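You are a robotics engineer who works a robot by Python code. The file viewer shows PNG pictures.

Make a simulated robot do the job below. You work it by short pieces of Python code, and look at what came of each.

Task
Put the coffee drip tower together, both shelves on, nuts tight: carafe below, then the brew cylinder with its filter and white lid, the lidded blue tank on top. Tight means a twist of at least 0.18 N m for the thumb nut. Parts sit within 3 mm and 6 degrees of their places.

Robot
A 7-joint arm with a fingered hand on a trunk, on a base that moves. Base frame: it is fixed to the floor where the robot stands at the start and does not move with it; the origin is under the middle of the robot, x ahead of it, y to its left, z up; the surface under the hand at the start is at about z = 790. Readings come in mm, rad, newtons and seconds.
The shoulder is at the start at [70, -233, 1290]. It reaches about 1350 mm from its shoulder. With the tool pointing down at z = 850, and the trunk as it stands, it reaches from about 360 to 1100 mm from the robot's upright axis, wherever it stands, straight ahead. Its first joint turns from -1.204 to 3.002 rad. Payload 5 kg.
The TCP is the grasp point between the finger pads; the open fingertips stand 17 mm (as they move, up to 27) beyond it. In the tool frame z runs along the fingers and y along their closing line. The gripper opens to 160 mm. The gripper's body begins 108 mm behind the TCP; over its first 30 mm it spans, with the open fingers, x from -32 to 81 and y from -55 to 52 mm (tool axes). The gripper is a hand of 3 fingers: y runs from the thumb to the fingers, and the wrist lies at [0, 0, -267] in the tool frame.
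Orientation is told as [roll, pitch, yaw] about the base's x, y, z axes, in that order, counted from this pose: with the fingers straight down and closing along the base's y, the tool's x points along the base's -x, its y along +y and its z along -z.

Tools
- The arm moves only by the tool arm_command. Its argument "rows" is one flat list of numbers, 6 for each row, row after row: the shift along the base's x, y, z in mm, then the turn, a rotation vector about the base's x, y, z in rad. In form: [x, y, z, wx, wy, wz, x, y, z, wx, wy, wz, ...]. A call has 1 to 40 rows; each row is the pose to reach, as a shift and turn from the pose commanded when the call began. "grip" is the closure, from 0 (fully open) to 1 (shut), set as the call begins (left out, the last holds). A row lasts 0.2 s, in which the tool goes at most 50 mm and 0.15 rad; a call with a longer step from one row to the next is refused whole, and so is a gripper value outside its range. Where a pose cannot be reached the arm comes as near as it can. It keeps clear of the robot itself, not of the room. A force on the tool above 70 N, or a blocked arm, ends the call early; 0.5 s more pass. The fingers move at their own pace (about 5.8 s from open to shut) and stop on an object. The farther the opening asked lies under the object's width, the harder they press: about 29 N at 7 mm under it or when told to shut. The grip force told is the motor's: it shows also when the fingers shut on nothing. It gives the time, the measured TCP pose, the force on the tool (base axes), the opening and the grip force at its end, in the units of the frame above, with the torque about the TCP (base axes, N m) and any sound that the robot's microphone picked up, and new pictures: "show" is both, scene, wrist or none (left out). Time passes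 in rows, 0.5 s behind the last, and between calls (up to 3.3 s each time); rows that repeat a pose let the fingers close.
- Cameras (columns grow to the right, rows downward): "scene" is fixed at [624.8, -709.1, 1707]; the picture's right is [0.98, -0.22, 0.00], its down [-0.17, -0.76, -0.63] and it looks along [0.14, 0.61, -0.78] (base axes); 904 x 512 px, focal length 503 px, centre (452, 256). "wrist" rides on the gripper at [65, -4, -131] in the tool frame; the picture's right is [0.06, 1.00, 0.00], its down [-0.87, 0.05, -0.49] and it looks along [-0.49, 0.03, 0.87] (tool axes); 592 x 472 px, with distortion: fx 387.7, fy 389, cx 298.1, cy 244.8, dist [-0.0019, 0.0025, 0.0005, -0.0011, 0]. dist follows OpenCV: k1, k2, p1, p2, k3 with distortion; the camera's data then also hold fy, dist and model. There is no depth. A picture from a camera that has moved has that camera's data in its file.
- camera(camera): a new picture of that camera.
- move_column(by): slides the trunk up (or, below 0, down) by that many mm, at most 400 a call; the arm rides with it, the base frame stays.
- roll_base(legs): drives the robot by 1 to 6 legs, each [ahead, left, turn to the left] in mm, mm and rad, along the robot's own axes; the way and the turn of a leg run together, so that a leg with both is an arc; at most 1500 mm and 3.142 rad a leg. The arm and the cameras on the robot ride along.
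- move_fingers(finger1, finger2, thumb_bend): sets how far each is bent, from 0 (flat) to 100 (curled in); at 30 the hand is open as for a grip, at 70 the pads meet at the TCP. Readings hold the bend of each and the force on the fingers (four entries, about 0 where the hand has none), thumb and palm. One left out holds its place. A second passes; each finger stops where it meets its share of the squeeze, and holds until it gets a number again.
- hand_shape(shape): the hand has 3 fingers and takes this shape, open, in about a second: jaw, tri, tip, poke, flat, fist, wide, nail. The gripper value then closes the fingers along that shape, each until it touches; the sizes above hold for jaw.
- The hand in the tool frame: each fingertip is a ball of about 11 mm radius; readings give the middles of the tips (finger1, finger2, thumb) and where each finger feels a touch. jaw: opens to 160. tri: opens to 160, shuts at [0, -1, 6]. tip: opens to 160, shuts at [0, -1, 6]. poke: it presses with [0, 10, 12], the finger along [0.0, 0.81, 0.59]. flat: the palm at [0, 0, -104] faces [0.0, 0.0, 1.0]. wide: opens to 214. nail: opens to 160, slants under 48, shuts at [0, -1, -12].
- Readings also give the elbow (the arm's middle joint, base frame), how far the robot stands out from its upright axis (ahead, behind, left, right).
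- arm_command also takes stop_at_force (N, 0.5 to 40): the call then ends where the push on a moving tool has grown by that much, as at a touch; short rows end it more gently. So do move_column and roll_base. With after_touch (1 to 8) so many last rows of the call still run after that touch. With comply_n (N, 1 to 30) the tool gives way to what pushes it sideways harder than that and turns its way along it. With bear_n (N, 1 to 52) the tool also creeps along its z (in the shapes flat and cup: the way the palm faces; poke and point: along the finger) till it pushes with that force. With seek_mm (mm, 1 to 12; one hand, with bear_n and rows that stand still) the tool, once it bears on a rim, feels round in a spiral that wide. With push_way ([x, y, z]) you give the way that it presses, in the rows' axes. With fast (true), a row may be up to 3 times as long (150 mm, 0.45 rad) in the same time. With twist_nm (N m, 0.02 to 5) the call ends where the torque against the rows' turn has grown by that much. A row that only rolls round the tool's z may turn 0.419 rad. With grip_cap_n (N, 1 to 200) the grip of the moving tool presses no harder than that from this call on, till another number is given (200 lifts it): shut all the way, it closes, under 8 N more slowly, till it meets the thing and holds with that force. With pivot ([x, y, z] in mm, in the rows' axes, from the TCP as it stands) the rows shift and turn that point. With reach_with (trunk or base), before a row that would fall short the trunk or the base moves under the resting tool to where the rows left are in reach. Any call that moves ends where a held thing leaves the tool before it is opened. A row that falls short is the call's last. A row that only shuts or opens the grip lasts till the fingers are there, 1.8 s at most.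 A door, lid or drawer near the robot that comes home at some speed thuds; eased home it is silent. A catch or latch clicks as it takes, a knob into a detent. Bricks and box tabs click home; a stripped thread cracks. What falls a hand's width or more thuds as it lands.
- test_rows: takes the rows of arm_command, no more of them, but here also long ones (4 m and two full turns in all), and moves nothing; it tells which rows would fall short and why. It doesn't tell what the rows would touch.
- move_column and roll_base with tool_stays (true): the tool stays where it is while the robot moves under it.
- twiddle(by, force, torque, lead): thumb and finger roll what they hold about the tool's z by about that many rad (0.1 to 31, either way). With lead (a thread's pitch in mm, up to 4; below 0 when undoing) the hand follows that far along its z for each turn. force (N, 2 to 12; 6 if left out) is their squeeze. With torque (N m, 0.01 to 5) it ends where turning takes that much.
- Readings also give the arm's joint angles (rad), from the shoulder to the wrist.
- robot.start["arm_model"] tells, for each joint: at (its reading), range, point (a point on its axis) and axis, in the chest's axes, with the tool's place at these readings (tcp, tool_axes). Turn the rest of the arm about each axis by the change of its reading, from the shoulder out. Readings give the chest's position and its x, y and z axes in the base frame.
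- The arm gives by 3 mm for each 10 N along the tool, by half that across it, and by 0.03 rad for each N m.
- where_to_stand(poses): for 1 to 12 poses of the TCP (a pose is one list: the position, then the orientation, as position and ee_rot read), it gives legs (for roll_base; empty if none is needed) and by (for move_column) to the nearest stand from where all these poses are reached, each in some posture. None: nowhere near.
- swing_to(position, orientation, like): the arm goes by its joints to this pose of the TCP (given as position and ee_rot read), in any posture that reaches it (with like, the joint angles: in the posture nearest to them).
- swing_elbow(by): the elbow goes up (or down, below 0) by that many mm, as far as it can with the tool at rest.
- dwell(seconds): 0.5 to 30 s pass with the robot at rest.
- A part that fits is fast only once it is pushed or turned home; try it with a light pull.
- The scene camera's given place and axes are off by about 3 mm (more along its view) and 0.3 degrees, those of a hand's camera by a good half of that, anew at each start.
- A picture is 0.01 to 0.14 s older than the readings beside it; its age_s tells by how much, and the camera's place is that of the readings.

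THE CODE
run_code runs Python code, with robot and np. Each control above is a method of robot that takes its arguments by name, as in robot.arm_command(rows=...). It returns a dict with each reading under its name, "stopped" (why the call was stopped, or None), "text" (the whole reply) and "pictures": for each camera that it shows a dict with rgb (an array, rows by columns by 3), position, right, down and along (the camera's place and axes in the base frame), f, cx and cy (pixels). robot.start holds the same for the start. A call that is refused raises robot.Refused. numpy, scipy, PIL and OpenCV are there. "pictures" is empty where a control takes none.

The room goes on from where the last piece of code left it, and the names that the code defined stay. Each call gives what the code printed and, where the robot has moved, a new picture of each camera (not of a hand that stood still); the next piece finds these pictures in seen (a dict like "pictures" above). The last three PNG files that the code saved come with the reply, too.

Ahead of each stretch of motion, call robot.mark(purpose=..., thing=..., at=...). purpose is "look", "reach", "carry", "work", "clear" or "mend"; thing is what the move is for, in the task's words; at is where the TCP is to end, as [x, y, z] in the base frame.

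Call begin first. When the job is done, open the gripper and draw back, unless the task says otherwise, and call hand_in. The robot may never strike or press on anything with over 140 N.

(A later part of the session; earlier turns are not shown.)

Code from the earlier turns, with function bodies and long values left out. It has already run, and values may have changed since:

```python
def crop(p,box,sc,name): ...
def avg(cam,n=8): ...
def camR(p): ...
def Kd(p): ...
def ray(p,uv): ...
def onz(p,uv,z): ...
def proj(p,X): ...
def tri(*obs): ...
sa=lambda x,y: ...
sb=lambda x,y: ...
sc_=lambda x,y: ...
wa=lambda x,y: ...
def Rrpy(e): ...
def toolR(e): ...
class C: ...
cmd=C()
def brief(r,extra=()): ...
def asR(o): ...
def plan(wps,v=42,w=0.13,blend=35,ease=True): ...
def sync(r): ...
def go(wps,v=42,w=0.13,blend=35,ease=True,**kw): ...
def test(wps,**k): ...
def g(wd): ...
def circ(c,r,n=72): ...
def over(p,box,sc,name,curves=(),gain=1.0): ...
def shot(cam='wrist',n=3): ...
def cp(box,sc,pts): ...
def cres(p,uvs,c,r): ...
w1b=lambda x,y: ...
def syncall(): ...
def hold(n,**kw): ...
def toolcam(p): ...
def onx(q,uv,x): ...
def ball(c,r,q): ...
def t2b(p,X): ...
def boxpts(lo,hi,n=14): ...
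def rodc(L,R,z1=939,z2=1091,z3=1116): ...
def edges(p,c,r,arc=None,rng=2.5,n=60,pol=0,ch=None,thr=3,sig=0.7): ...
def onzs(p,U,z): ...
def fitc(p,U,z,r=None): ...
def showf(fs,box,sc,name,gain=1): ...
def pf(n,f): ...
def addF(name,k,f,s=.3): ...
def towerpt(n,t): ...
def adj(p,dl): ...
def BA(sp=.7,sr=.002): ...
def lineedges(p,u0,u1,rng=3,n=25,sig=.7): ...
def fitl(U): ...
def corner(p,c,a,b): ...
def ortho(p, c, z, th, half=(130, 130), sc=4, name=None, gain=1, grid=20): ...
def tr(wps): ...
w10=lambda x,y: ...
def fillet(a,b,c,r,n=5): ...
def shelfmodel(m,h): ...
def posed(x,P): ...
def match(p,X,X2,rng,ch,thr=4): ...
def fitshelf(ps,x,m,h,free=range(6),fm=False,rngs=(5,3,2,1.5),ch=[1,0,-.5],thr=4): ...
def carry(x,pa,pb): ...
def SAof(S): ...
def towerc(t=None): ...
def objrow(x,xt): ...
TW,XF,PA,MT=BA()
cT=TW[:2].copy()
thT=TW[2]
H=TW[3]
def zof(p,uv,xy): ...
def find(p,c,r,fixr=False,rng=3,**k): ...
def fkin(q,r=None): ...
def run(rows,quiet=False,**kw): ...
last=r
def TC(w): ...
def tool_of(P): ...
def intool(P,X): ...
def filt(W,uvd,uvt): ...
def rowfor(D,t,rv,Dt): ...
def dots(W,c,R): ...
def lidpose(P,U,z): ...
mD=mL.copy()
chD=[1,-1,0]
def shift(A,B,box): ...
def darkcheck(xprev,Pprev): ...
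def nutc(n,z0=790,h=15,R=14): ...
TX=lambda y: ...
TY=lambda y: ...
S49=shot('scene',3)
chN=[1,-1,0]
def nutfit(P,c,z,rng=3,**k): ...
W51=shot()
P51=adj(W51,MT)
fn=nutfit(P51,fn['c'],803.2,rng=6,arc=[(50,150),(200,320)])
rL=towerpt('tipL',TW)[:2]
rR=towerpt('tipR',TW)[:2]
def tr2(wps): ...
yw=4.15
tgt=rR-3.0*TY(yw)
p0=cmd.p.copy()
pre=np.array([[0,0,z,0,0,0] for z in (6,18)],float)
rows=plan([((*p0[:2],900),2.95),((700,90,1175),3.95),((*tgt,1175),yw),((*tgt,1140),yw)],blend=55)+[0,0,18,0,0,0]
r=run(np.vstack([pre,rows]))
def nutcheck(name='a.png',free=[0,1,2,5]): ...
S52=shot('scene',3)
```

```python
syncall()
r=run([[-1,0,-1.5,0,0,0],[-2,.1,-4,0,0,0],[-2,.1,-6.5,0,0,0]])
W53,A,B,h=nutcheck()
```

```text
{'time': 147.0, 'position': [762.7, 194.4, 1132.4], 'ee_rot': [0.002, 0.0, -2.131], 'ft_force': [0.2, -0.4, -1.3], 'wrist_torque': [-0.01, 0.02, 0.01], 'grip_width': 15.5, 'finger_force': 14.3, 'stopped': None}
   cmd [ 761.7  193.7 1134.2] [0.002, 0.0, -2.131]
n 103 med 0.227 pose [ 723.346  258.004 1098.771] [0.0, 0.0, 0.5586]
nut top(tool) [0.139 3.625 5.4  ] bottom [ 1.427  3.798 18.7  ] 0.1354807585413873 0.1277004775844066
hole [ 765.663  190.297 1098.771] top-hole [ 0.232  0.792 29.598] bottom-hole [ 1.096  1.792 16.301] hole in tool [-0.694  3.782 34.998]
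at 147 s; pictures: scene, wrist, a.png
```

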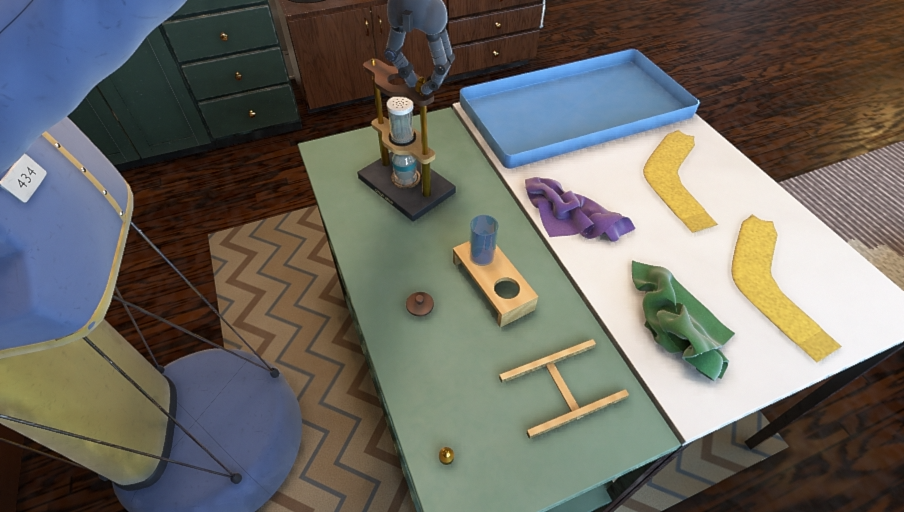

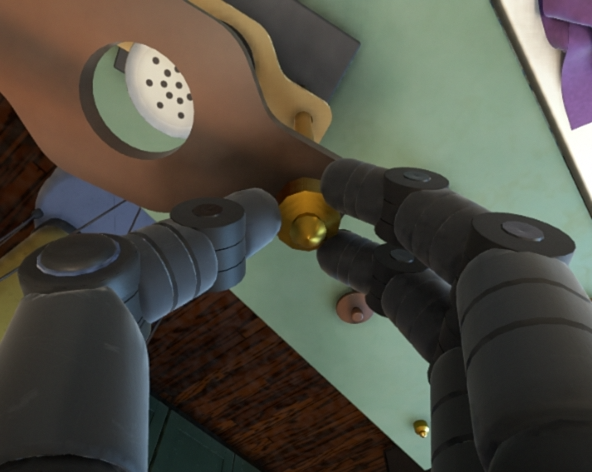

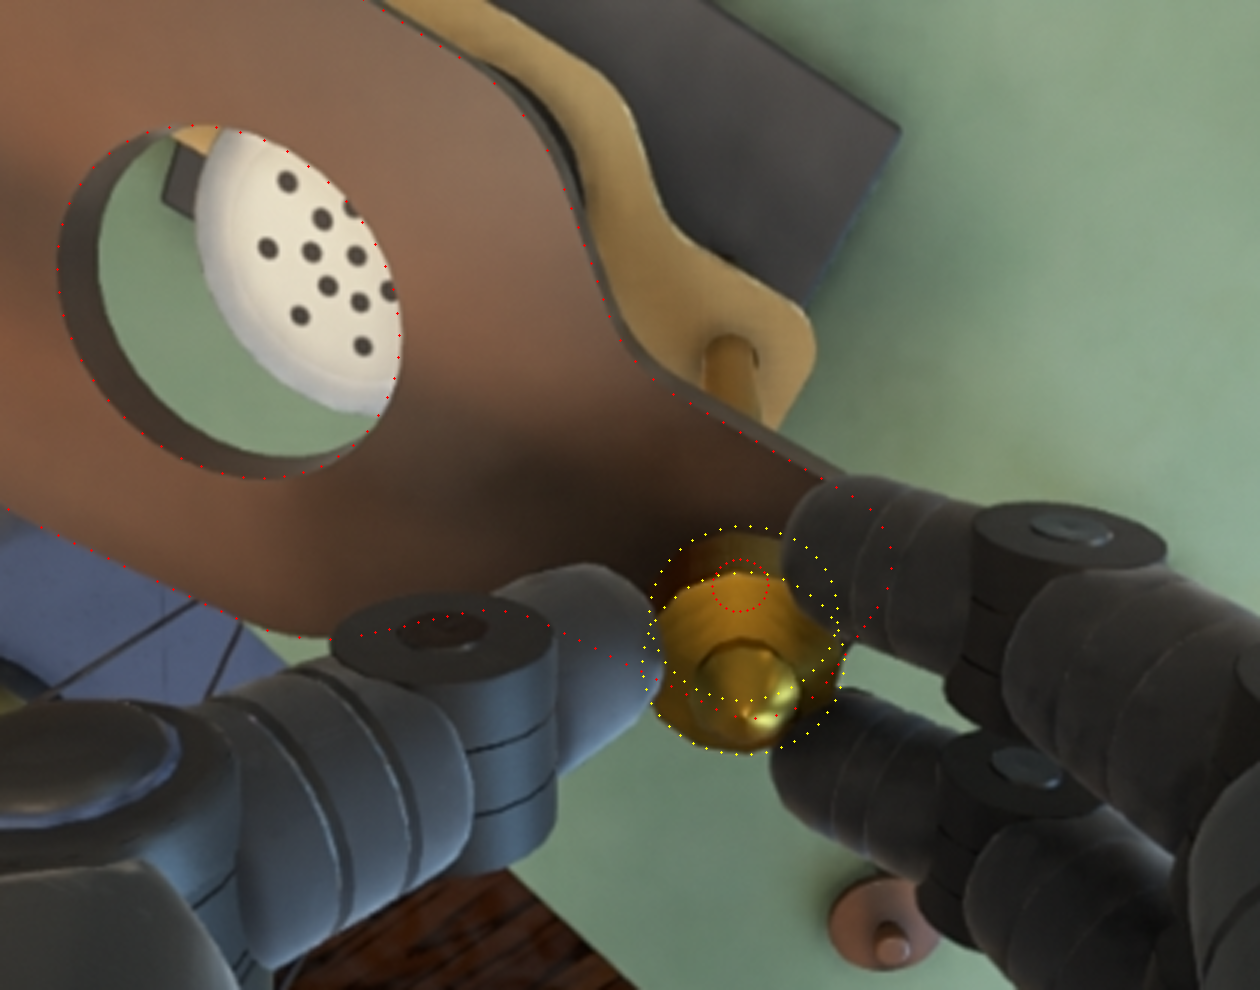

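```python
syncall()
r=run([[-.2,-.6,-z,0,0,0] for z in np.arange(1,15.1,1)],stop_at_force=3.5)
print(r['fingertips'],r.get('touch'),r['finger forces'])
W54,A,B,h=nutcheck()
```

```text
{'time': 148.8, 'position': [762.2, 192.9, 1130.9], 'ee_rot': [0.002, 0.002, -2.131], 'ft_force': [1.3, 1.8, -1.9], 'wrist_torque': [0.03, -0.03, 0.0], 'grip_width': 15.5, 'finger_force': 13.6, 'stopped': "stopped in row 6: the force on the tool changed by as much as was asked; the commanded pose now lies on the row's line, as far along as the tool got"}
   cmd [ 762.2  192.9 1130.9] [0.002, 0.0, -2.131]
[[15.3, 17.7, 5.9], [-14.9, 19.3, 6.0], [0.4, -18.4, 5.3]] [[9.9, 10.9, 6.1], [-10.9, 11.8, 5.2], [-0.1, -9.6, 5.4]] [6.5, 6.0, 0.1, 0.0, 12.1, 0.1]
n 95 med 0.259 pose [ 722.589  259.125 1099.43 ] [0.0, 0.0, 0.5578]
nut top(tool) [0.218 3.896 5.4  ] bottom [ 1.641  3.756 18.7  ] 0.18198343431345876 0.051691813922101204
hole [ 764.853  191.384 1099.43 ] top-hole [ 0.365  0.028 25.219] bottom-hole [ 1.038  1.333 11.923] hole in tool [-0.077  3.568 30.618]
at 149 s; pictures: scene, wrist, a.png
```

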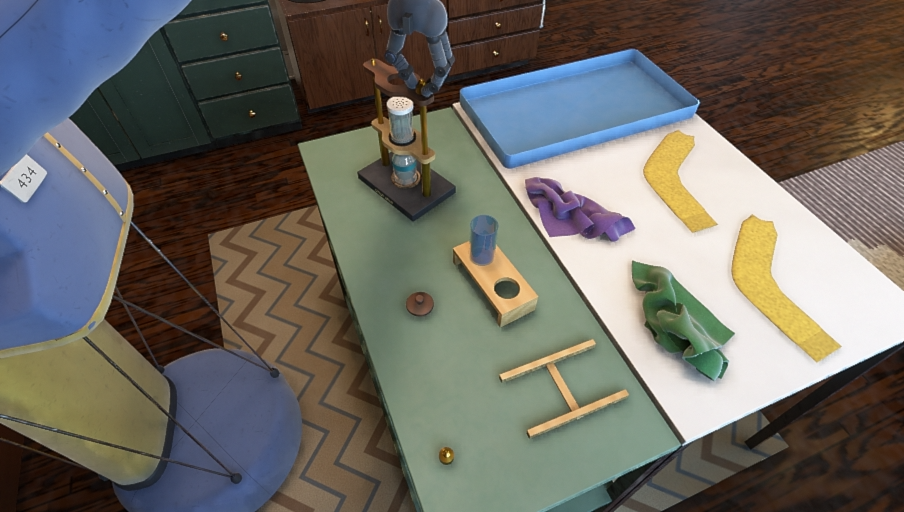

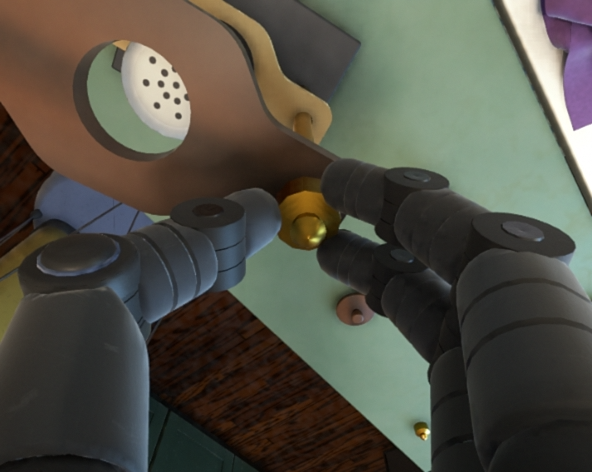

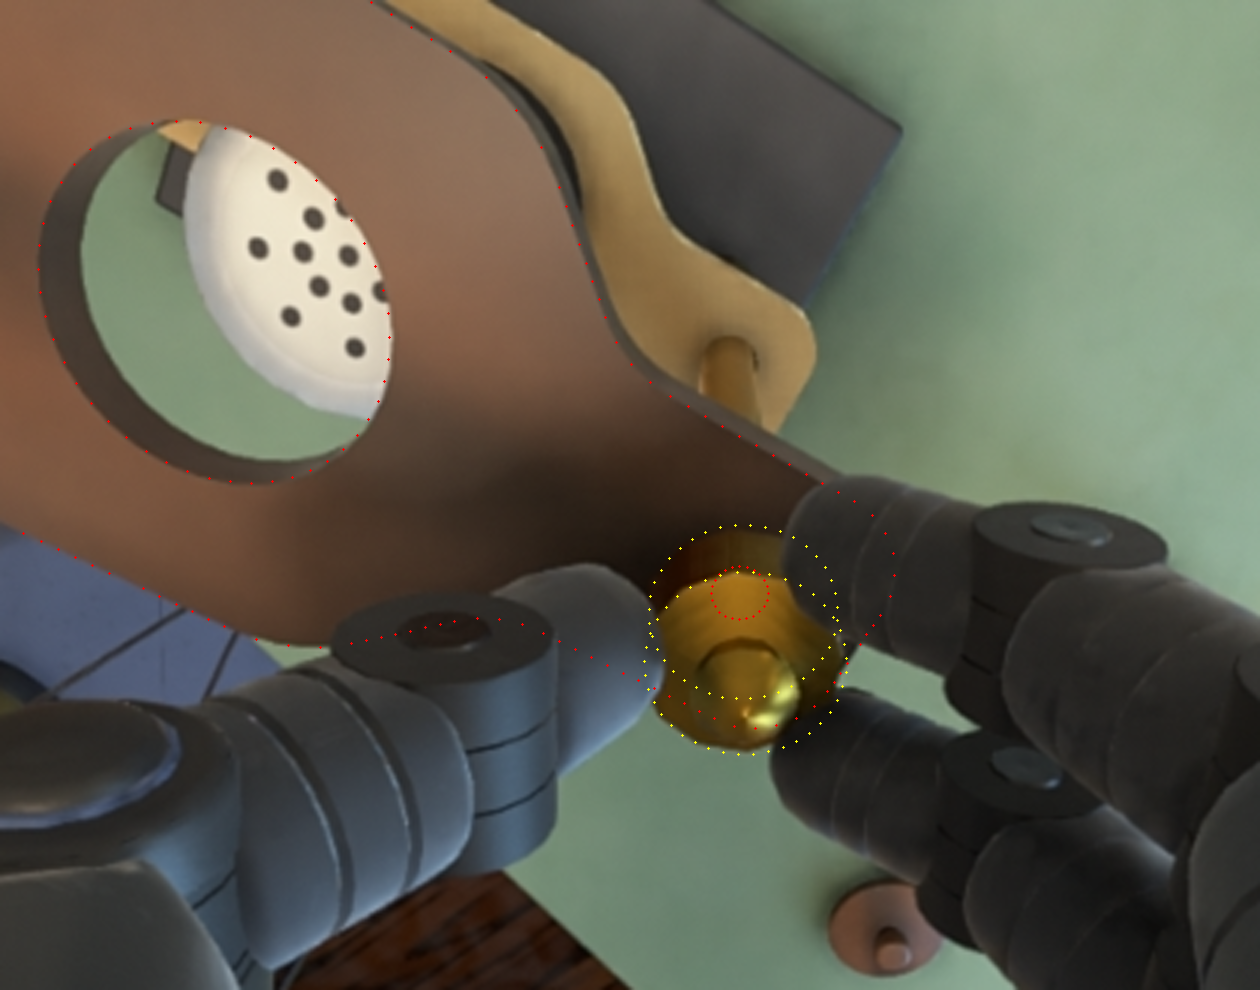

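```python
robot.mark(purpose='work',thing='thumb nut',at=[float(rR[0]),float(rR[1]),1118])
YAW=4.152
def turn(ang,step=.15,off=(0.1,3.6),shift=(0,0,0),**kw):
    global YAW
    syncall();y0=last['ee_rot'][2];j0=last['joint angles'][6];z0=last['position'][2]
    n=int(np.ceil(abs(ang)/step-1e-9));pv=toolR(last['ee_rot'])@[off[0],off[1],0]
    rows=[[shift[0]*min(1,(i+1)/2),shift[1]*min(1,(i+1)/2),shift[2]*(i+1)/n,0,0,ang*(i+1)/n] for i in range(n)]
    if np.hypot(*off)>0: kw['pivot']=[float(v) for v in pv]
    r=run(rows,**kw)
    dj=-(r['joint angles'][6]-j0);dy=r['ee_rot'][2]-y0;dy+=2*np.pi*np.round((dj-dy)/(2*np.pi));YAW+=dy
    print('turned',round(dy,3),'yaw',round(YAW,3),'dz',round(r['position'][2]-z0,1),'nut axis',(np.array(r['position'])+toolR(r['ee_rot'])@[off[0],off[1],0]).round(1),r['joint angles']);print(r['fingertips'],r.get('touch'),r['finger forces'])
    return r
r=turn(-2.7,shift=(.2,.3,0),bear_n=2,twist_nm=.15)
W55,A,B,h=nutcheck()
```

```text
{'time': 152.8, 'position': [767.7, 192.0, 1124.3], 'ee_rot': [-0.002, 0.004, 1.446], 'ft_force': [0.2, 0.5, 1.4], 'wrist_torque': [0.06, 0.01, 0.05], 'grip_width': 15.0, 'finger_force': 13.6, 'stopped': None}
   cmd [ 767.7  192.  1124.3] [-0.002, 0.004, 1.446]
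turned -2.706 yaw 1.446 dz -6.6 nut axis [ 764.1  192.3 1124.3] [1.963, -0.002, -1.765, 1.347, -1.478, 0.433, -0.117]
[[14.8, 16.8, 5.6], [-14.7, 18.3, 6.4], [0.4, -18.4, 5.3]] [[9.6, 11.3, 5.6], [-11.5, 12.0, 6.2], [0.1, -10.3, 4.8]] [6.7, 7.9, 0.0, 0.0, 13.0, 0.0]
n 73 med 0.123 pose [ 723.434  258.825 1100.535] [0.0, 0.0, 0.544]
nut top(tool) [-0.039  2.694  5.4  ] bottom [ 0.97   2.355 18.7  ] 0.09280484852503434 0.04387673562537309
hole [ 764.76   190.507 1100.535] top-hole [-0.059  1.427 17.995] bottom-hole [0.142 0.322 4.7  ] hole in tool [ 1.285  2.455 23.402]
at 153 s; pictures: scene, wrist, a.png
```

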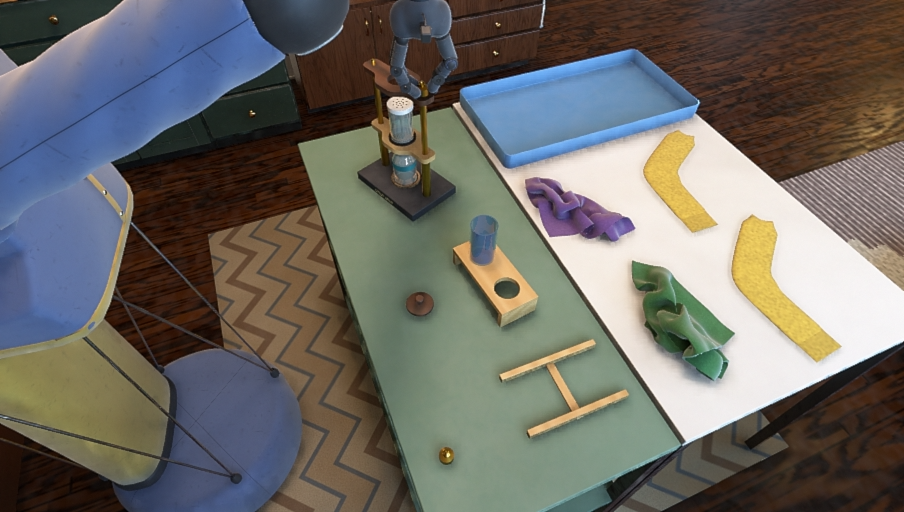

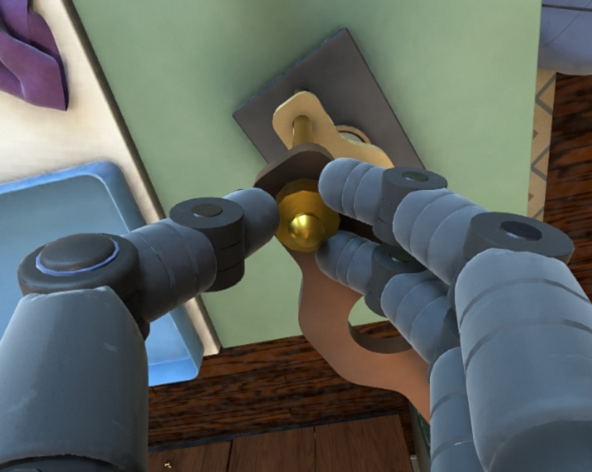

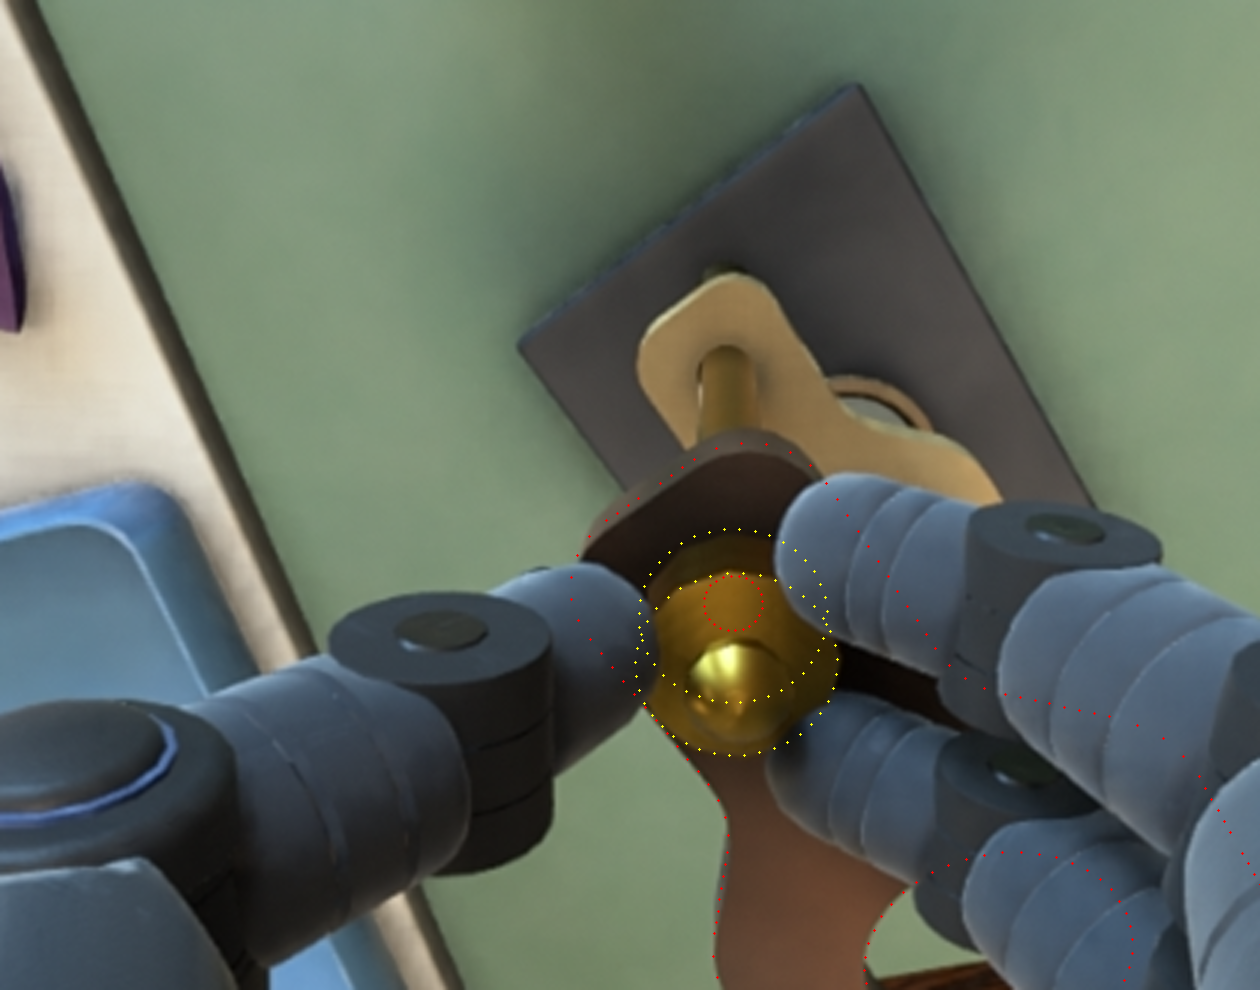

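```python
r=turn(-2.7,off=(0,3.0),bear_n=2,twist_nm=.15)
print([l for l in r['text'].split('\n') if 'allow' in l])
W56,A,B,h=nutcheck();S56=shot('scene',3);crop(S56,(380,40,470,130),9,'b.png')
print(shift(S49,S56,(416,115,434,150)),shift(S49,S56,(358,55,385,80)))
```

```text
{'time': 156.8, 'position': [762.2, 191.3, 1122.8], 'ee_rot': [0.003, 0.006, -1.249], 'ft_force': [-2.8, 4.2, 0.9], 'wrist_torque': [0.01, -0.01, 0.05], 'grip_width': 15.3, 'finger_force': 14.1, 'stopped': None}
   cmd [ 762.2  191.3 1122.8] [0.003, 0.006, -1.249]
turned -2.695 yaw -1.249 dz -1.5 nut axis [ 765.   192.2 1122.8] [1.957, 0.01, -1.747, 1.372, -1.478, 0.421, 2.595]
[[15.9, 17.6, 5.8], [-15.1, 19.2, 6.0], [0.4, -18.4, 5.3]] [[9.2, 11.5, 5.6], [-11.2, 11.8, 5.5], [-0.2, -10.1, 4.9]] [7.9, 6.5, 0.1, 0.0, 13.8, 0.1]
["joints allow a turn about the tool's z of: [0.349, -6.109]"]
n 68 med 0.204 pose [ 722.337  258.033 1100.12 ] [0.0, 0.0, 0.561]
nut top(tool) [0.301 3.039 5.4  ] bottom [ 0.492  2.827 18.7  ] 0.09350019119309305 0.046460562173070485
hole [ 764.817  190.427 1100.12 ] top-hole [-0.921  1.199 19.165] bottom-hole [-1.178  1.372  5.866] hole in tool [-1.206  3.501 24.56 ]
(array([-0.04, -0.21], dtype=float32), 0.99) (array([0.03, 0.01], dtype=float32), 0.999)
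at 157 s; pictures: scene, wrist, a.png, b.png
```

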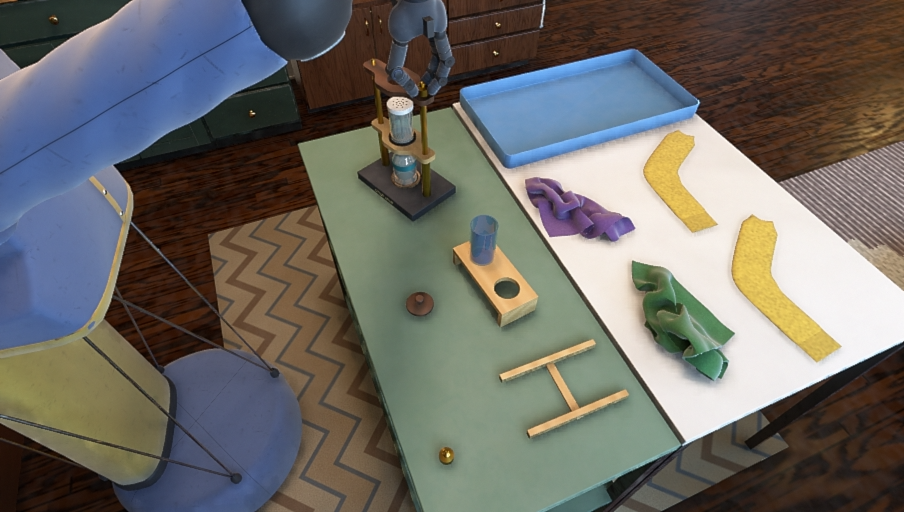

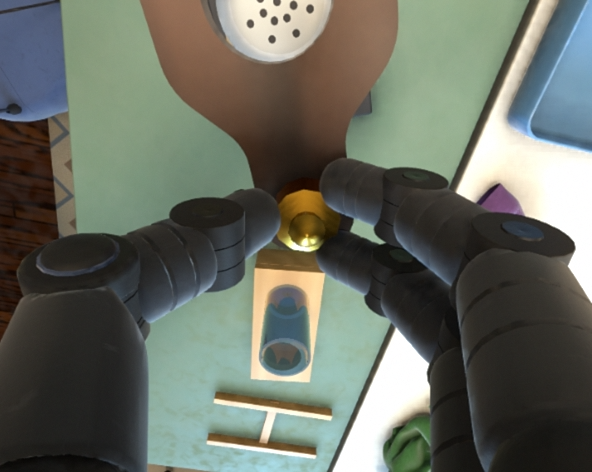

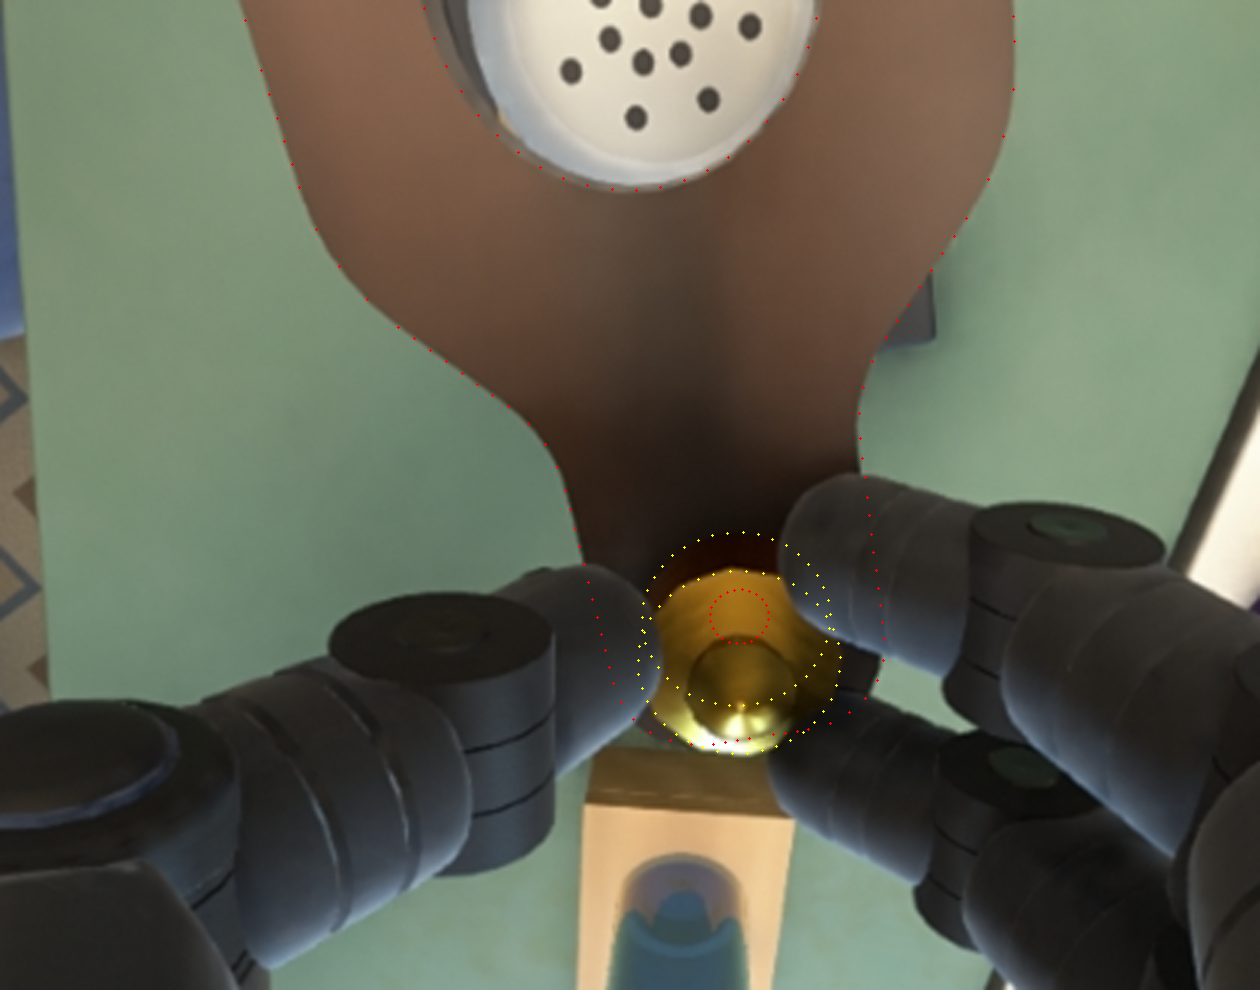

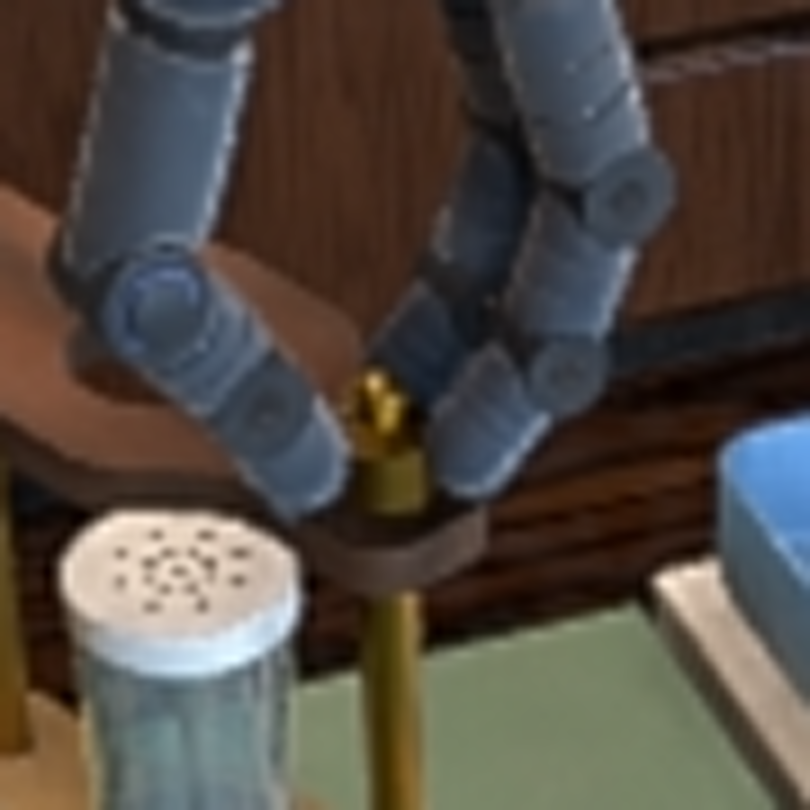

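```python
r=hold(1,grip=g(32))
print(r.get('touch'))
try:
    r=turn(5.6,step=.4,off=(0,3.0))
except robot.Refused as e:
    print('refused',e)
    r=turn(5.6,step=.4,off=(0,3.0),fast=True)
def nutsee(name='a.png',z=None):
    W=shot();P=adj(W,MT);q=TC(W);t,Rt=tool_of(P)
    x,_=fitshelf([P],[*cT,1099.3,0,0,thT],mD,H,free=[0,1,2],ch=chD,thr=2,rngs=(6,4,3,2,1.5))
    hs=[(posed(x,[0,s*H,0])-t)@Rt for s in(1,-1)];h=min(hs,key=lambda v:np.linalg.norm(v[:2]))
    a=find(q,[h[0],h[1],5.4],13.1,rng=7,pol=-1,ch=chN,thr=1.5,arc=[(40,160),(200,330)])
    o=q['position'];v=a['c']-o;s=(h[0]-o[0])/v[0];top=o+s*v
    print('hole in tool',h,'nut top at z=5.4',a['c'],round(a['r'],2),'-> on axis',top,'gap',round(h[2]-top[2]-13.3,1),'gap by size',round(h[2]-(o[2]+v[2]*13.08/a['r'])-13.3,1))
    over(q,(150,60,450,320),4,name,[(posed(x,shelfmodel(mD,H)[0])-t)@Rt,circ(a['c'],a['r'],40)],gain=1.3)
    return W,h,a
W57,h,a=nutsee()
```

```text
{'time': 158.8, 'position': [761.0, 189.8, 1123.0], 'ee_rot': [0.003, 0.005, -1.247], 'ft_force': [0.6, -0.3, -1.2], 'wrist_torque': [-0.01, 0.02, -0.01], 'grip_width': 31.4, 'finger_force': 0.0, 'stopped': None}
   cmd [ 762.2  191.3 1122.8] [0.003, 0.006, -1.249]
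  !! mean force: [0.21, 1.15, 0.52]
None
{'time': 162.3, 'position': [761.8, 193.1, 1122.5], 'ee_rot': [0.005, 0.004, -1.933], 'ft_force': [-0.2, 0.2, -0.7], 'wrist_torque': [0.0, 0.03, -0.03], 'grip_width': 31.5, 'finger_force': 0.0, 'stopped': None}
   cmd [ 761.   189.8 1123. ] [0.003, 0.005, -1.9302]
turned 5.597 yaw 4.348 dz -0.5 nut axis [ 764.6  192.  1122.5] [2.45, -0.265, -2.576, 1.536, -0.265, 0.873, -2.388]
[[15.4, 26.7, 6.4], [-15.6, 27.0, 6.8], [0.2, -28.3, 4.7]] None [0.0, 0.0, 0.0, 0.0, 0.0, 0.0]
n 111 med 0.363 pose [ 722.273  260.052 1099.097] [0.0, 0.0, 0.5621]
hole in tool [-0.551  3.337 23.953] nut top at z=5.4 [0.339 3.048 5.4  ] 13.23 -> on axis [-0.551  3.142  7.22 ] gap 3.4 gap by size 6.8
at 162 s; pictures: scene, wrist, a.png
```

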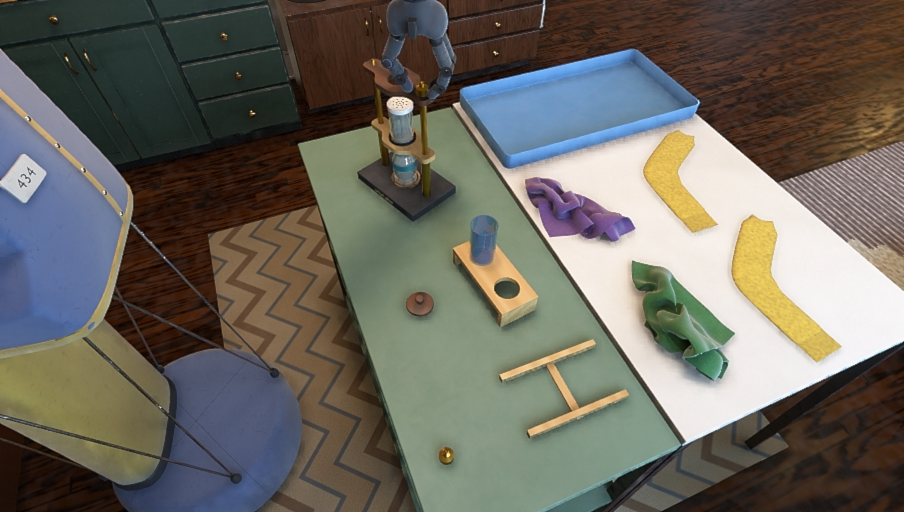

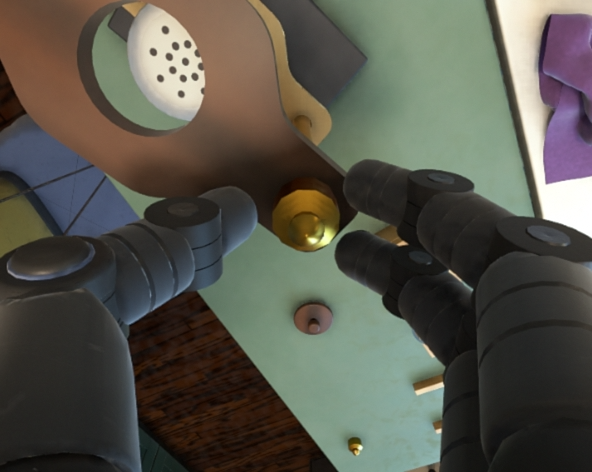

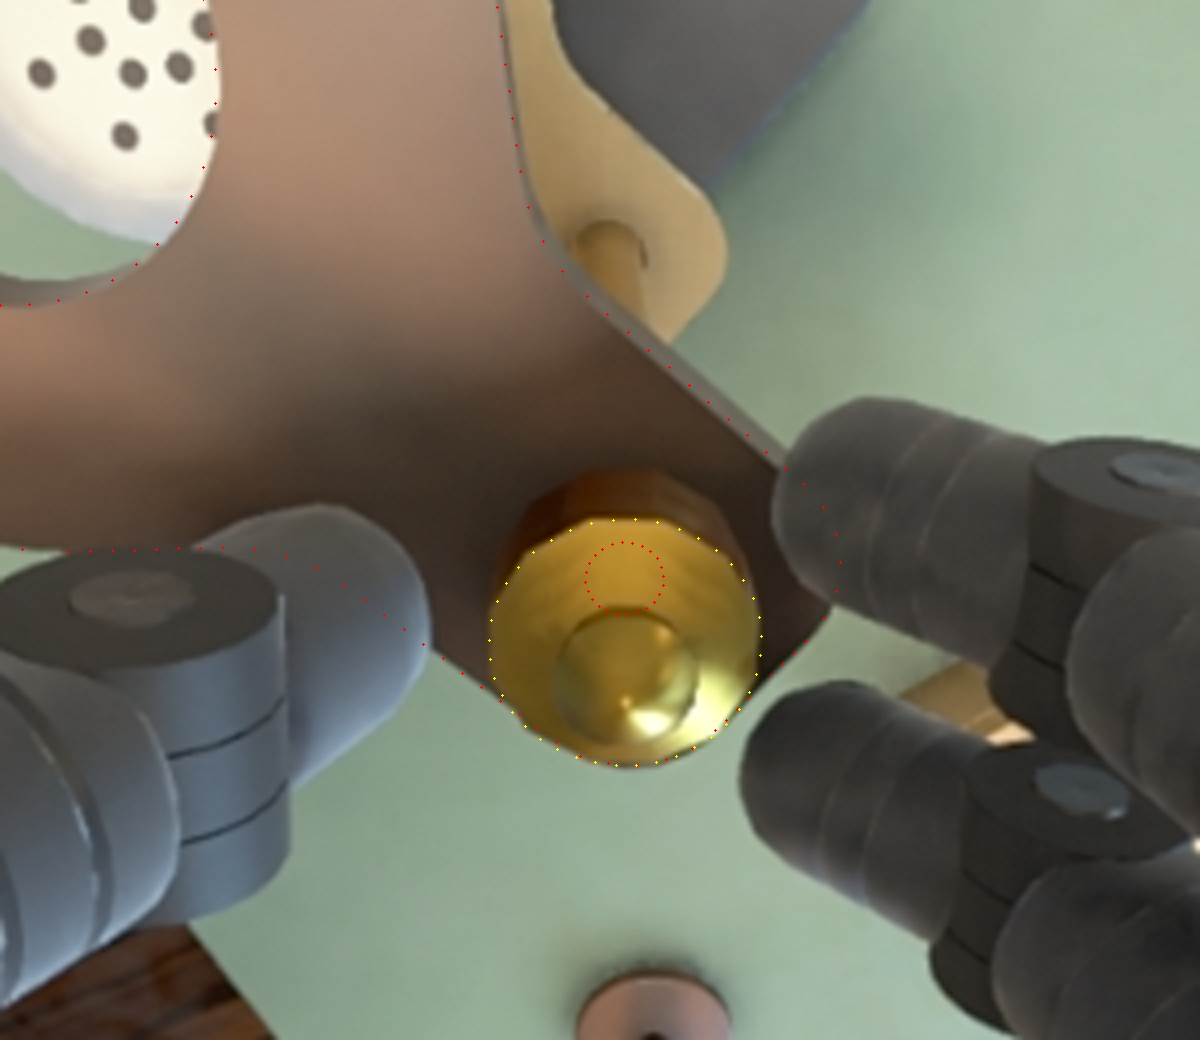

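```python
r=hold(1,grip=g(4),grip_cap_n=14);print(r.get('touch'),r['finger forces'])
r=turn(-5.6,step=.22,off=(0.2,3.1),bear_n=2,twist_nm=.15)
W58,A,B,h=nutcheck()
```

```text
{'time': 163.7, 'position': [762.0, 193.0, 1122.2], 'ee_rot': [0.005, 0.004, -1.934], 'ft_force': [1.0, -1.3, -0.6], 'wrist_torque': [0.0, -0.03, 0.03], 'grip_width': 15.6, 'finger_force': 10.0, 'stopped': None}
   cmd [ 761.   189.8 1123. ] [0.003, 0.005, -1.9302]
  !! mean force: [0.13, -0.06, -0.13]
[[10.7, 11.4, 5.5], [-9.8, 12.3, 7.3], [1.4, -10.1, 5.0]] [4.0, 5.0, 0.0, 0.0, 8.9, 0.0]
{'time': 169.2, 'position': [761.5, 191.6, 1120.6], 'ee_rot': [0.006, 0.003, -1.25], 'ft_force': [-0.1, 3.4, 2.8], 'wrist_torque': [0.02, -0.05, 0.04], 'grip_width': 14.3, 'finger_force': 14.3, 'stopped': None}
   cmd [ 761.5  191.6 1120.6] [0.006, 0.003, -1.25]
turned -5.599 yaw -1.251 dz -1.6 nut axis [ 764.4  192.8 1120.6] [1.953, 0.01, -1.745, 1.374, -1.478, 0.414, 2.599]
[[14.9, 18.0, 6.0], [-15.4, 17.8, 7.0], [0.1, -18.8, 5.2]] [[10.1, 12.0, 5.7], [-9.7, 12.5, 8.7], [0.8, -10.1, 5.5]] [8.1, 9.0, 0.0, 0.1, 13.1, 0.0]
n 63 med 0.212 pose [ 724.538  258.515 1099.482] [0.0, 0.0, 0.5579]
nut top(tool) [0.057 2.888 5.4  ] bottom [ 0.509  3.221 18.7  ] 0.10530055765414659 0.14620158496611957
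hole [ 766.806  190.776 1099.482] top-hole [-0.835  0.502 16.255] bottom-hole [-0.605  1.107  2.959] hole in tool [-0.743  3.428 21.655]
at 169 s; pictures: scene, wrist, a.png
```

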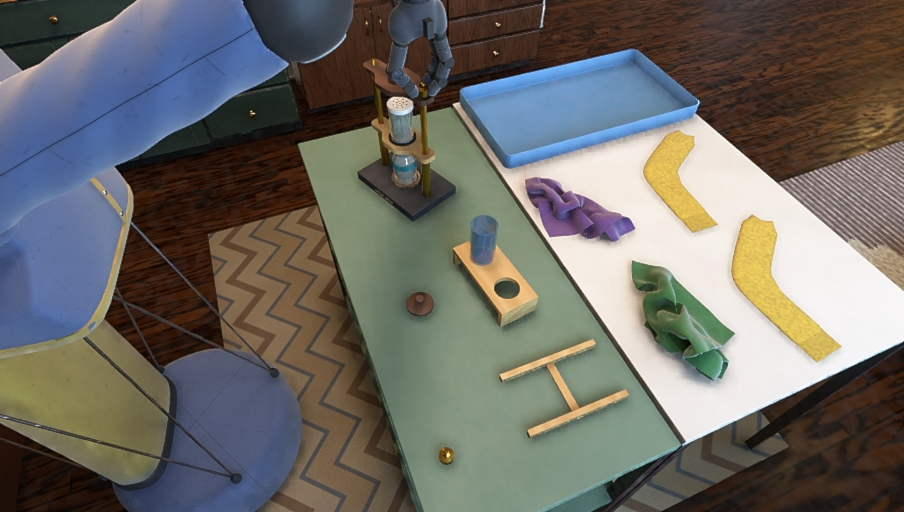

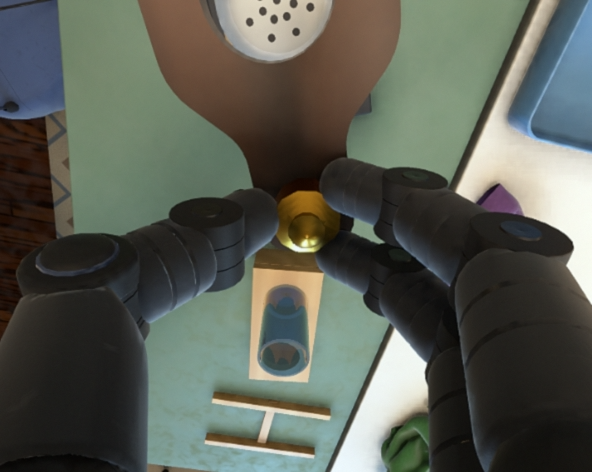

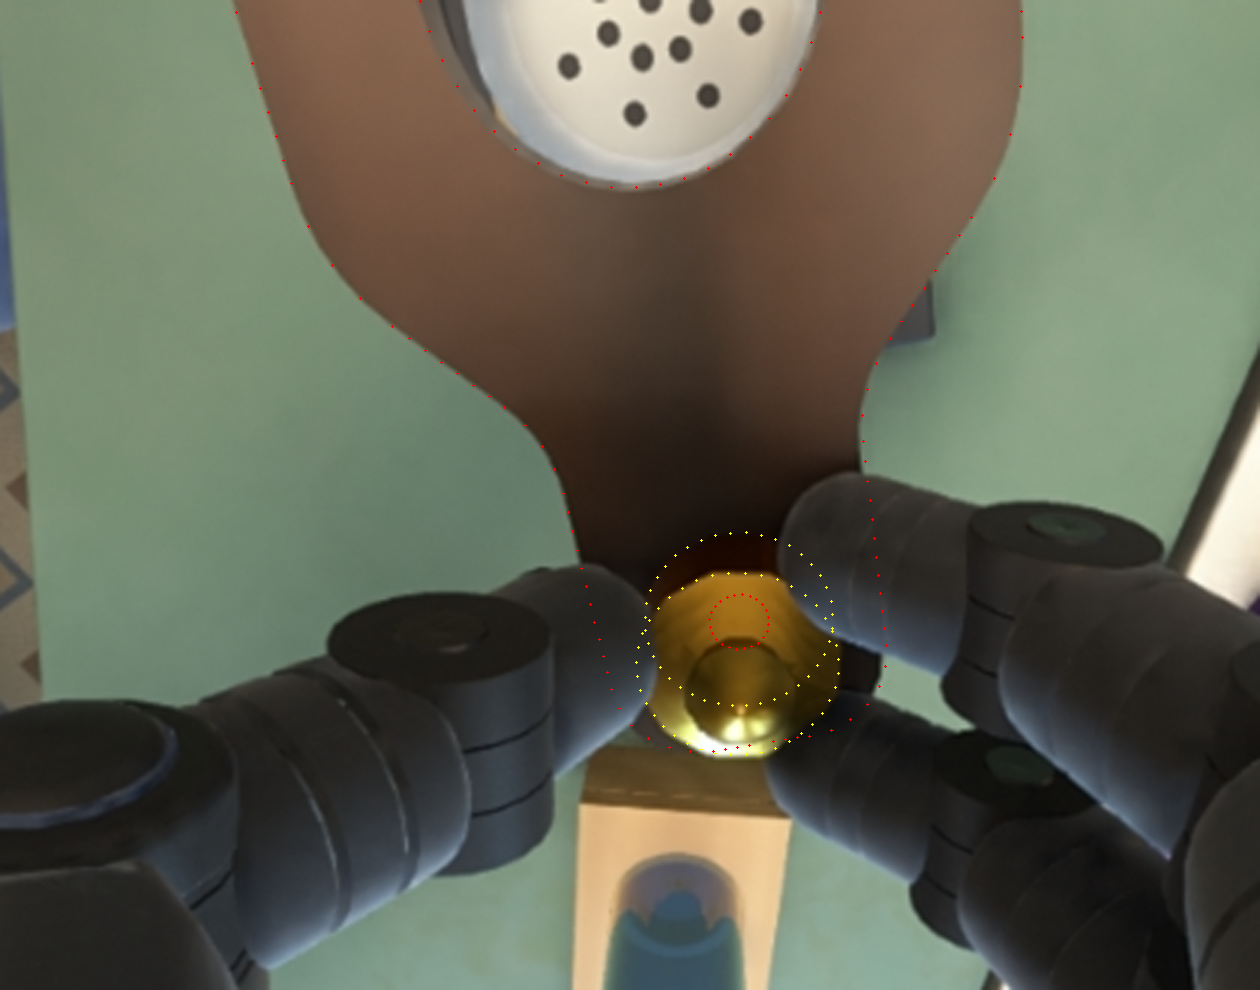

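```python
def rewind(ang,dz=0.0,name='a.png'):
    hold(1,grip=g(31),quiet=True)
    r=turn(ang,step=.4,off=(0,3.0),shift=(0,0,dz))
    return nutsee(name)
W59,h,a=rewind(5.6,.8,'b.png')
e=toolR(last['ee_rot'])@np.r_[(h[:2]+a['c'][:2])/2-[0,3.1],0];print('centre error',e)
if np.linalg.norm(e)<3:
    syncall()
    r=run([[*(e[:2]*(np.linalg.norm(e)>.6)),0,0,0,0]]*5,grip=g(4),grip_cap_n=14);print(r.get('touch'),r['finger forces'])
    r=turn(-5.6,step=.22,off=(0.1,3.1),bear_n=2,twist_nm=.15)
    W60,A,B,h=nutcheck()
```

```text
!! mean force: [0.26, 1.28, 0.06]
{'time': 174.6, 'position': [765.1, 195.4, 1121.8], 'ee_rot': [0.003, 0.004, -1.929], 'ft_force': [6.0, 6.8, 2.8], 'wrist_torque': [0.06, 0.06, -0.23], 'grip_width': 29.2, 'finger_force': 0.0, 'stopped': None}
   cmd [ 762.   190.7 1121.6] [0.009, 0.006, -1.9362]
turned 5.607 yaw 4.356 dz 1.0 nut axis [ 767.9  194.3 1121.8] [2.445, -0.265, -2.574, 1.529, -0.272, 0.876, -2.395]
[[15.2, 25.9, 6.2], [-15.3, 26.1, 6.8], [-0.3, -23.0, 3.3]] [None, None, [-7.2, -31.7, 10.2]] [0.0, 0.0, 0.1, 0.0, 8.2, 0.0]
n 5 med 0.071 pose [ 722.106  259.993 1096.473] [0.0, 0.0, 0.5621]
hole in tool [-2.862  1.621 24.462] nut top at z=5.4 [-2.862  1.621  5.4  ] 13.1 -> on axis [-2.862  1.621  5.4  ] gap 5.8 gap by size 6.0
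centre error [-2.389 -2.162 -0.016]
at 175 s; pictures: scene, wrist, b.png
```

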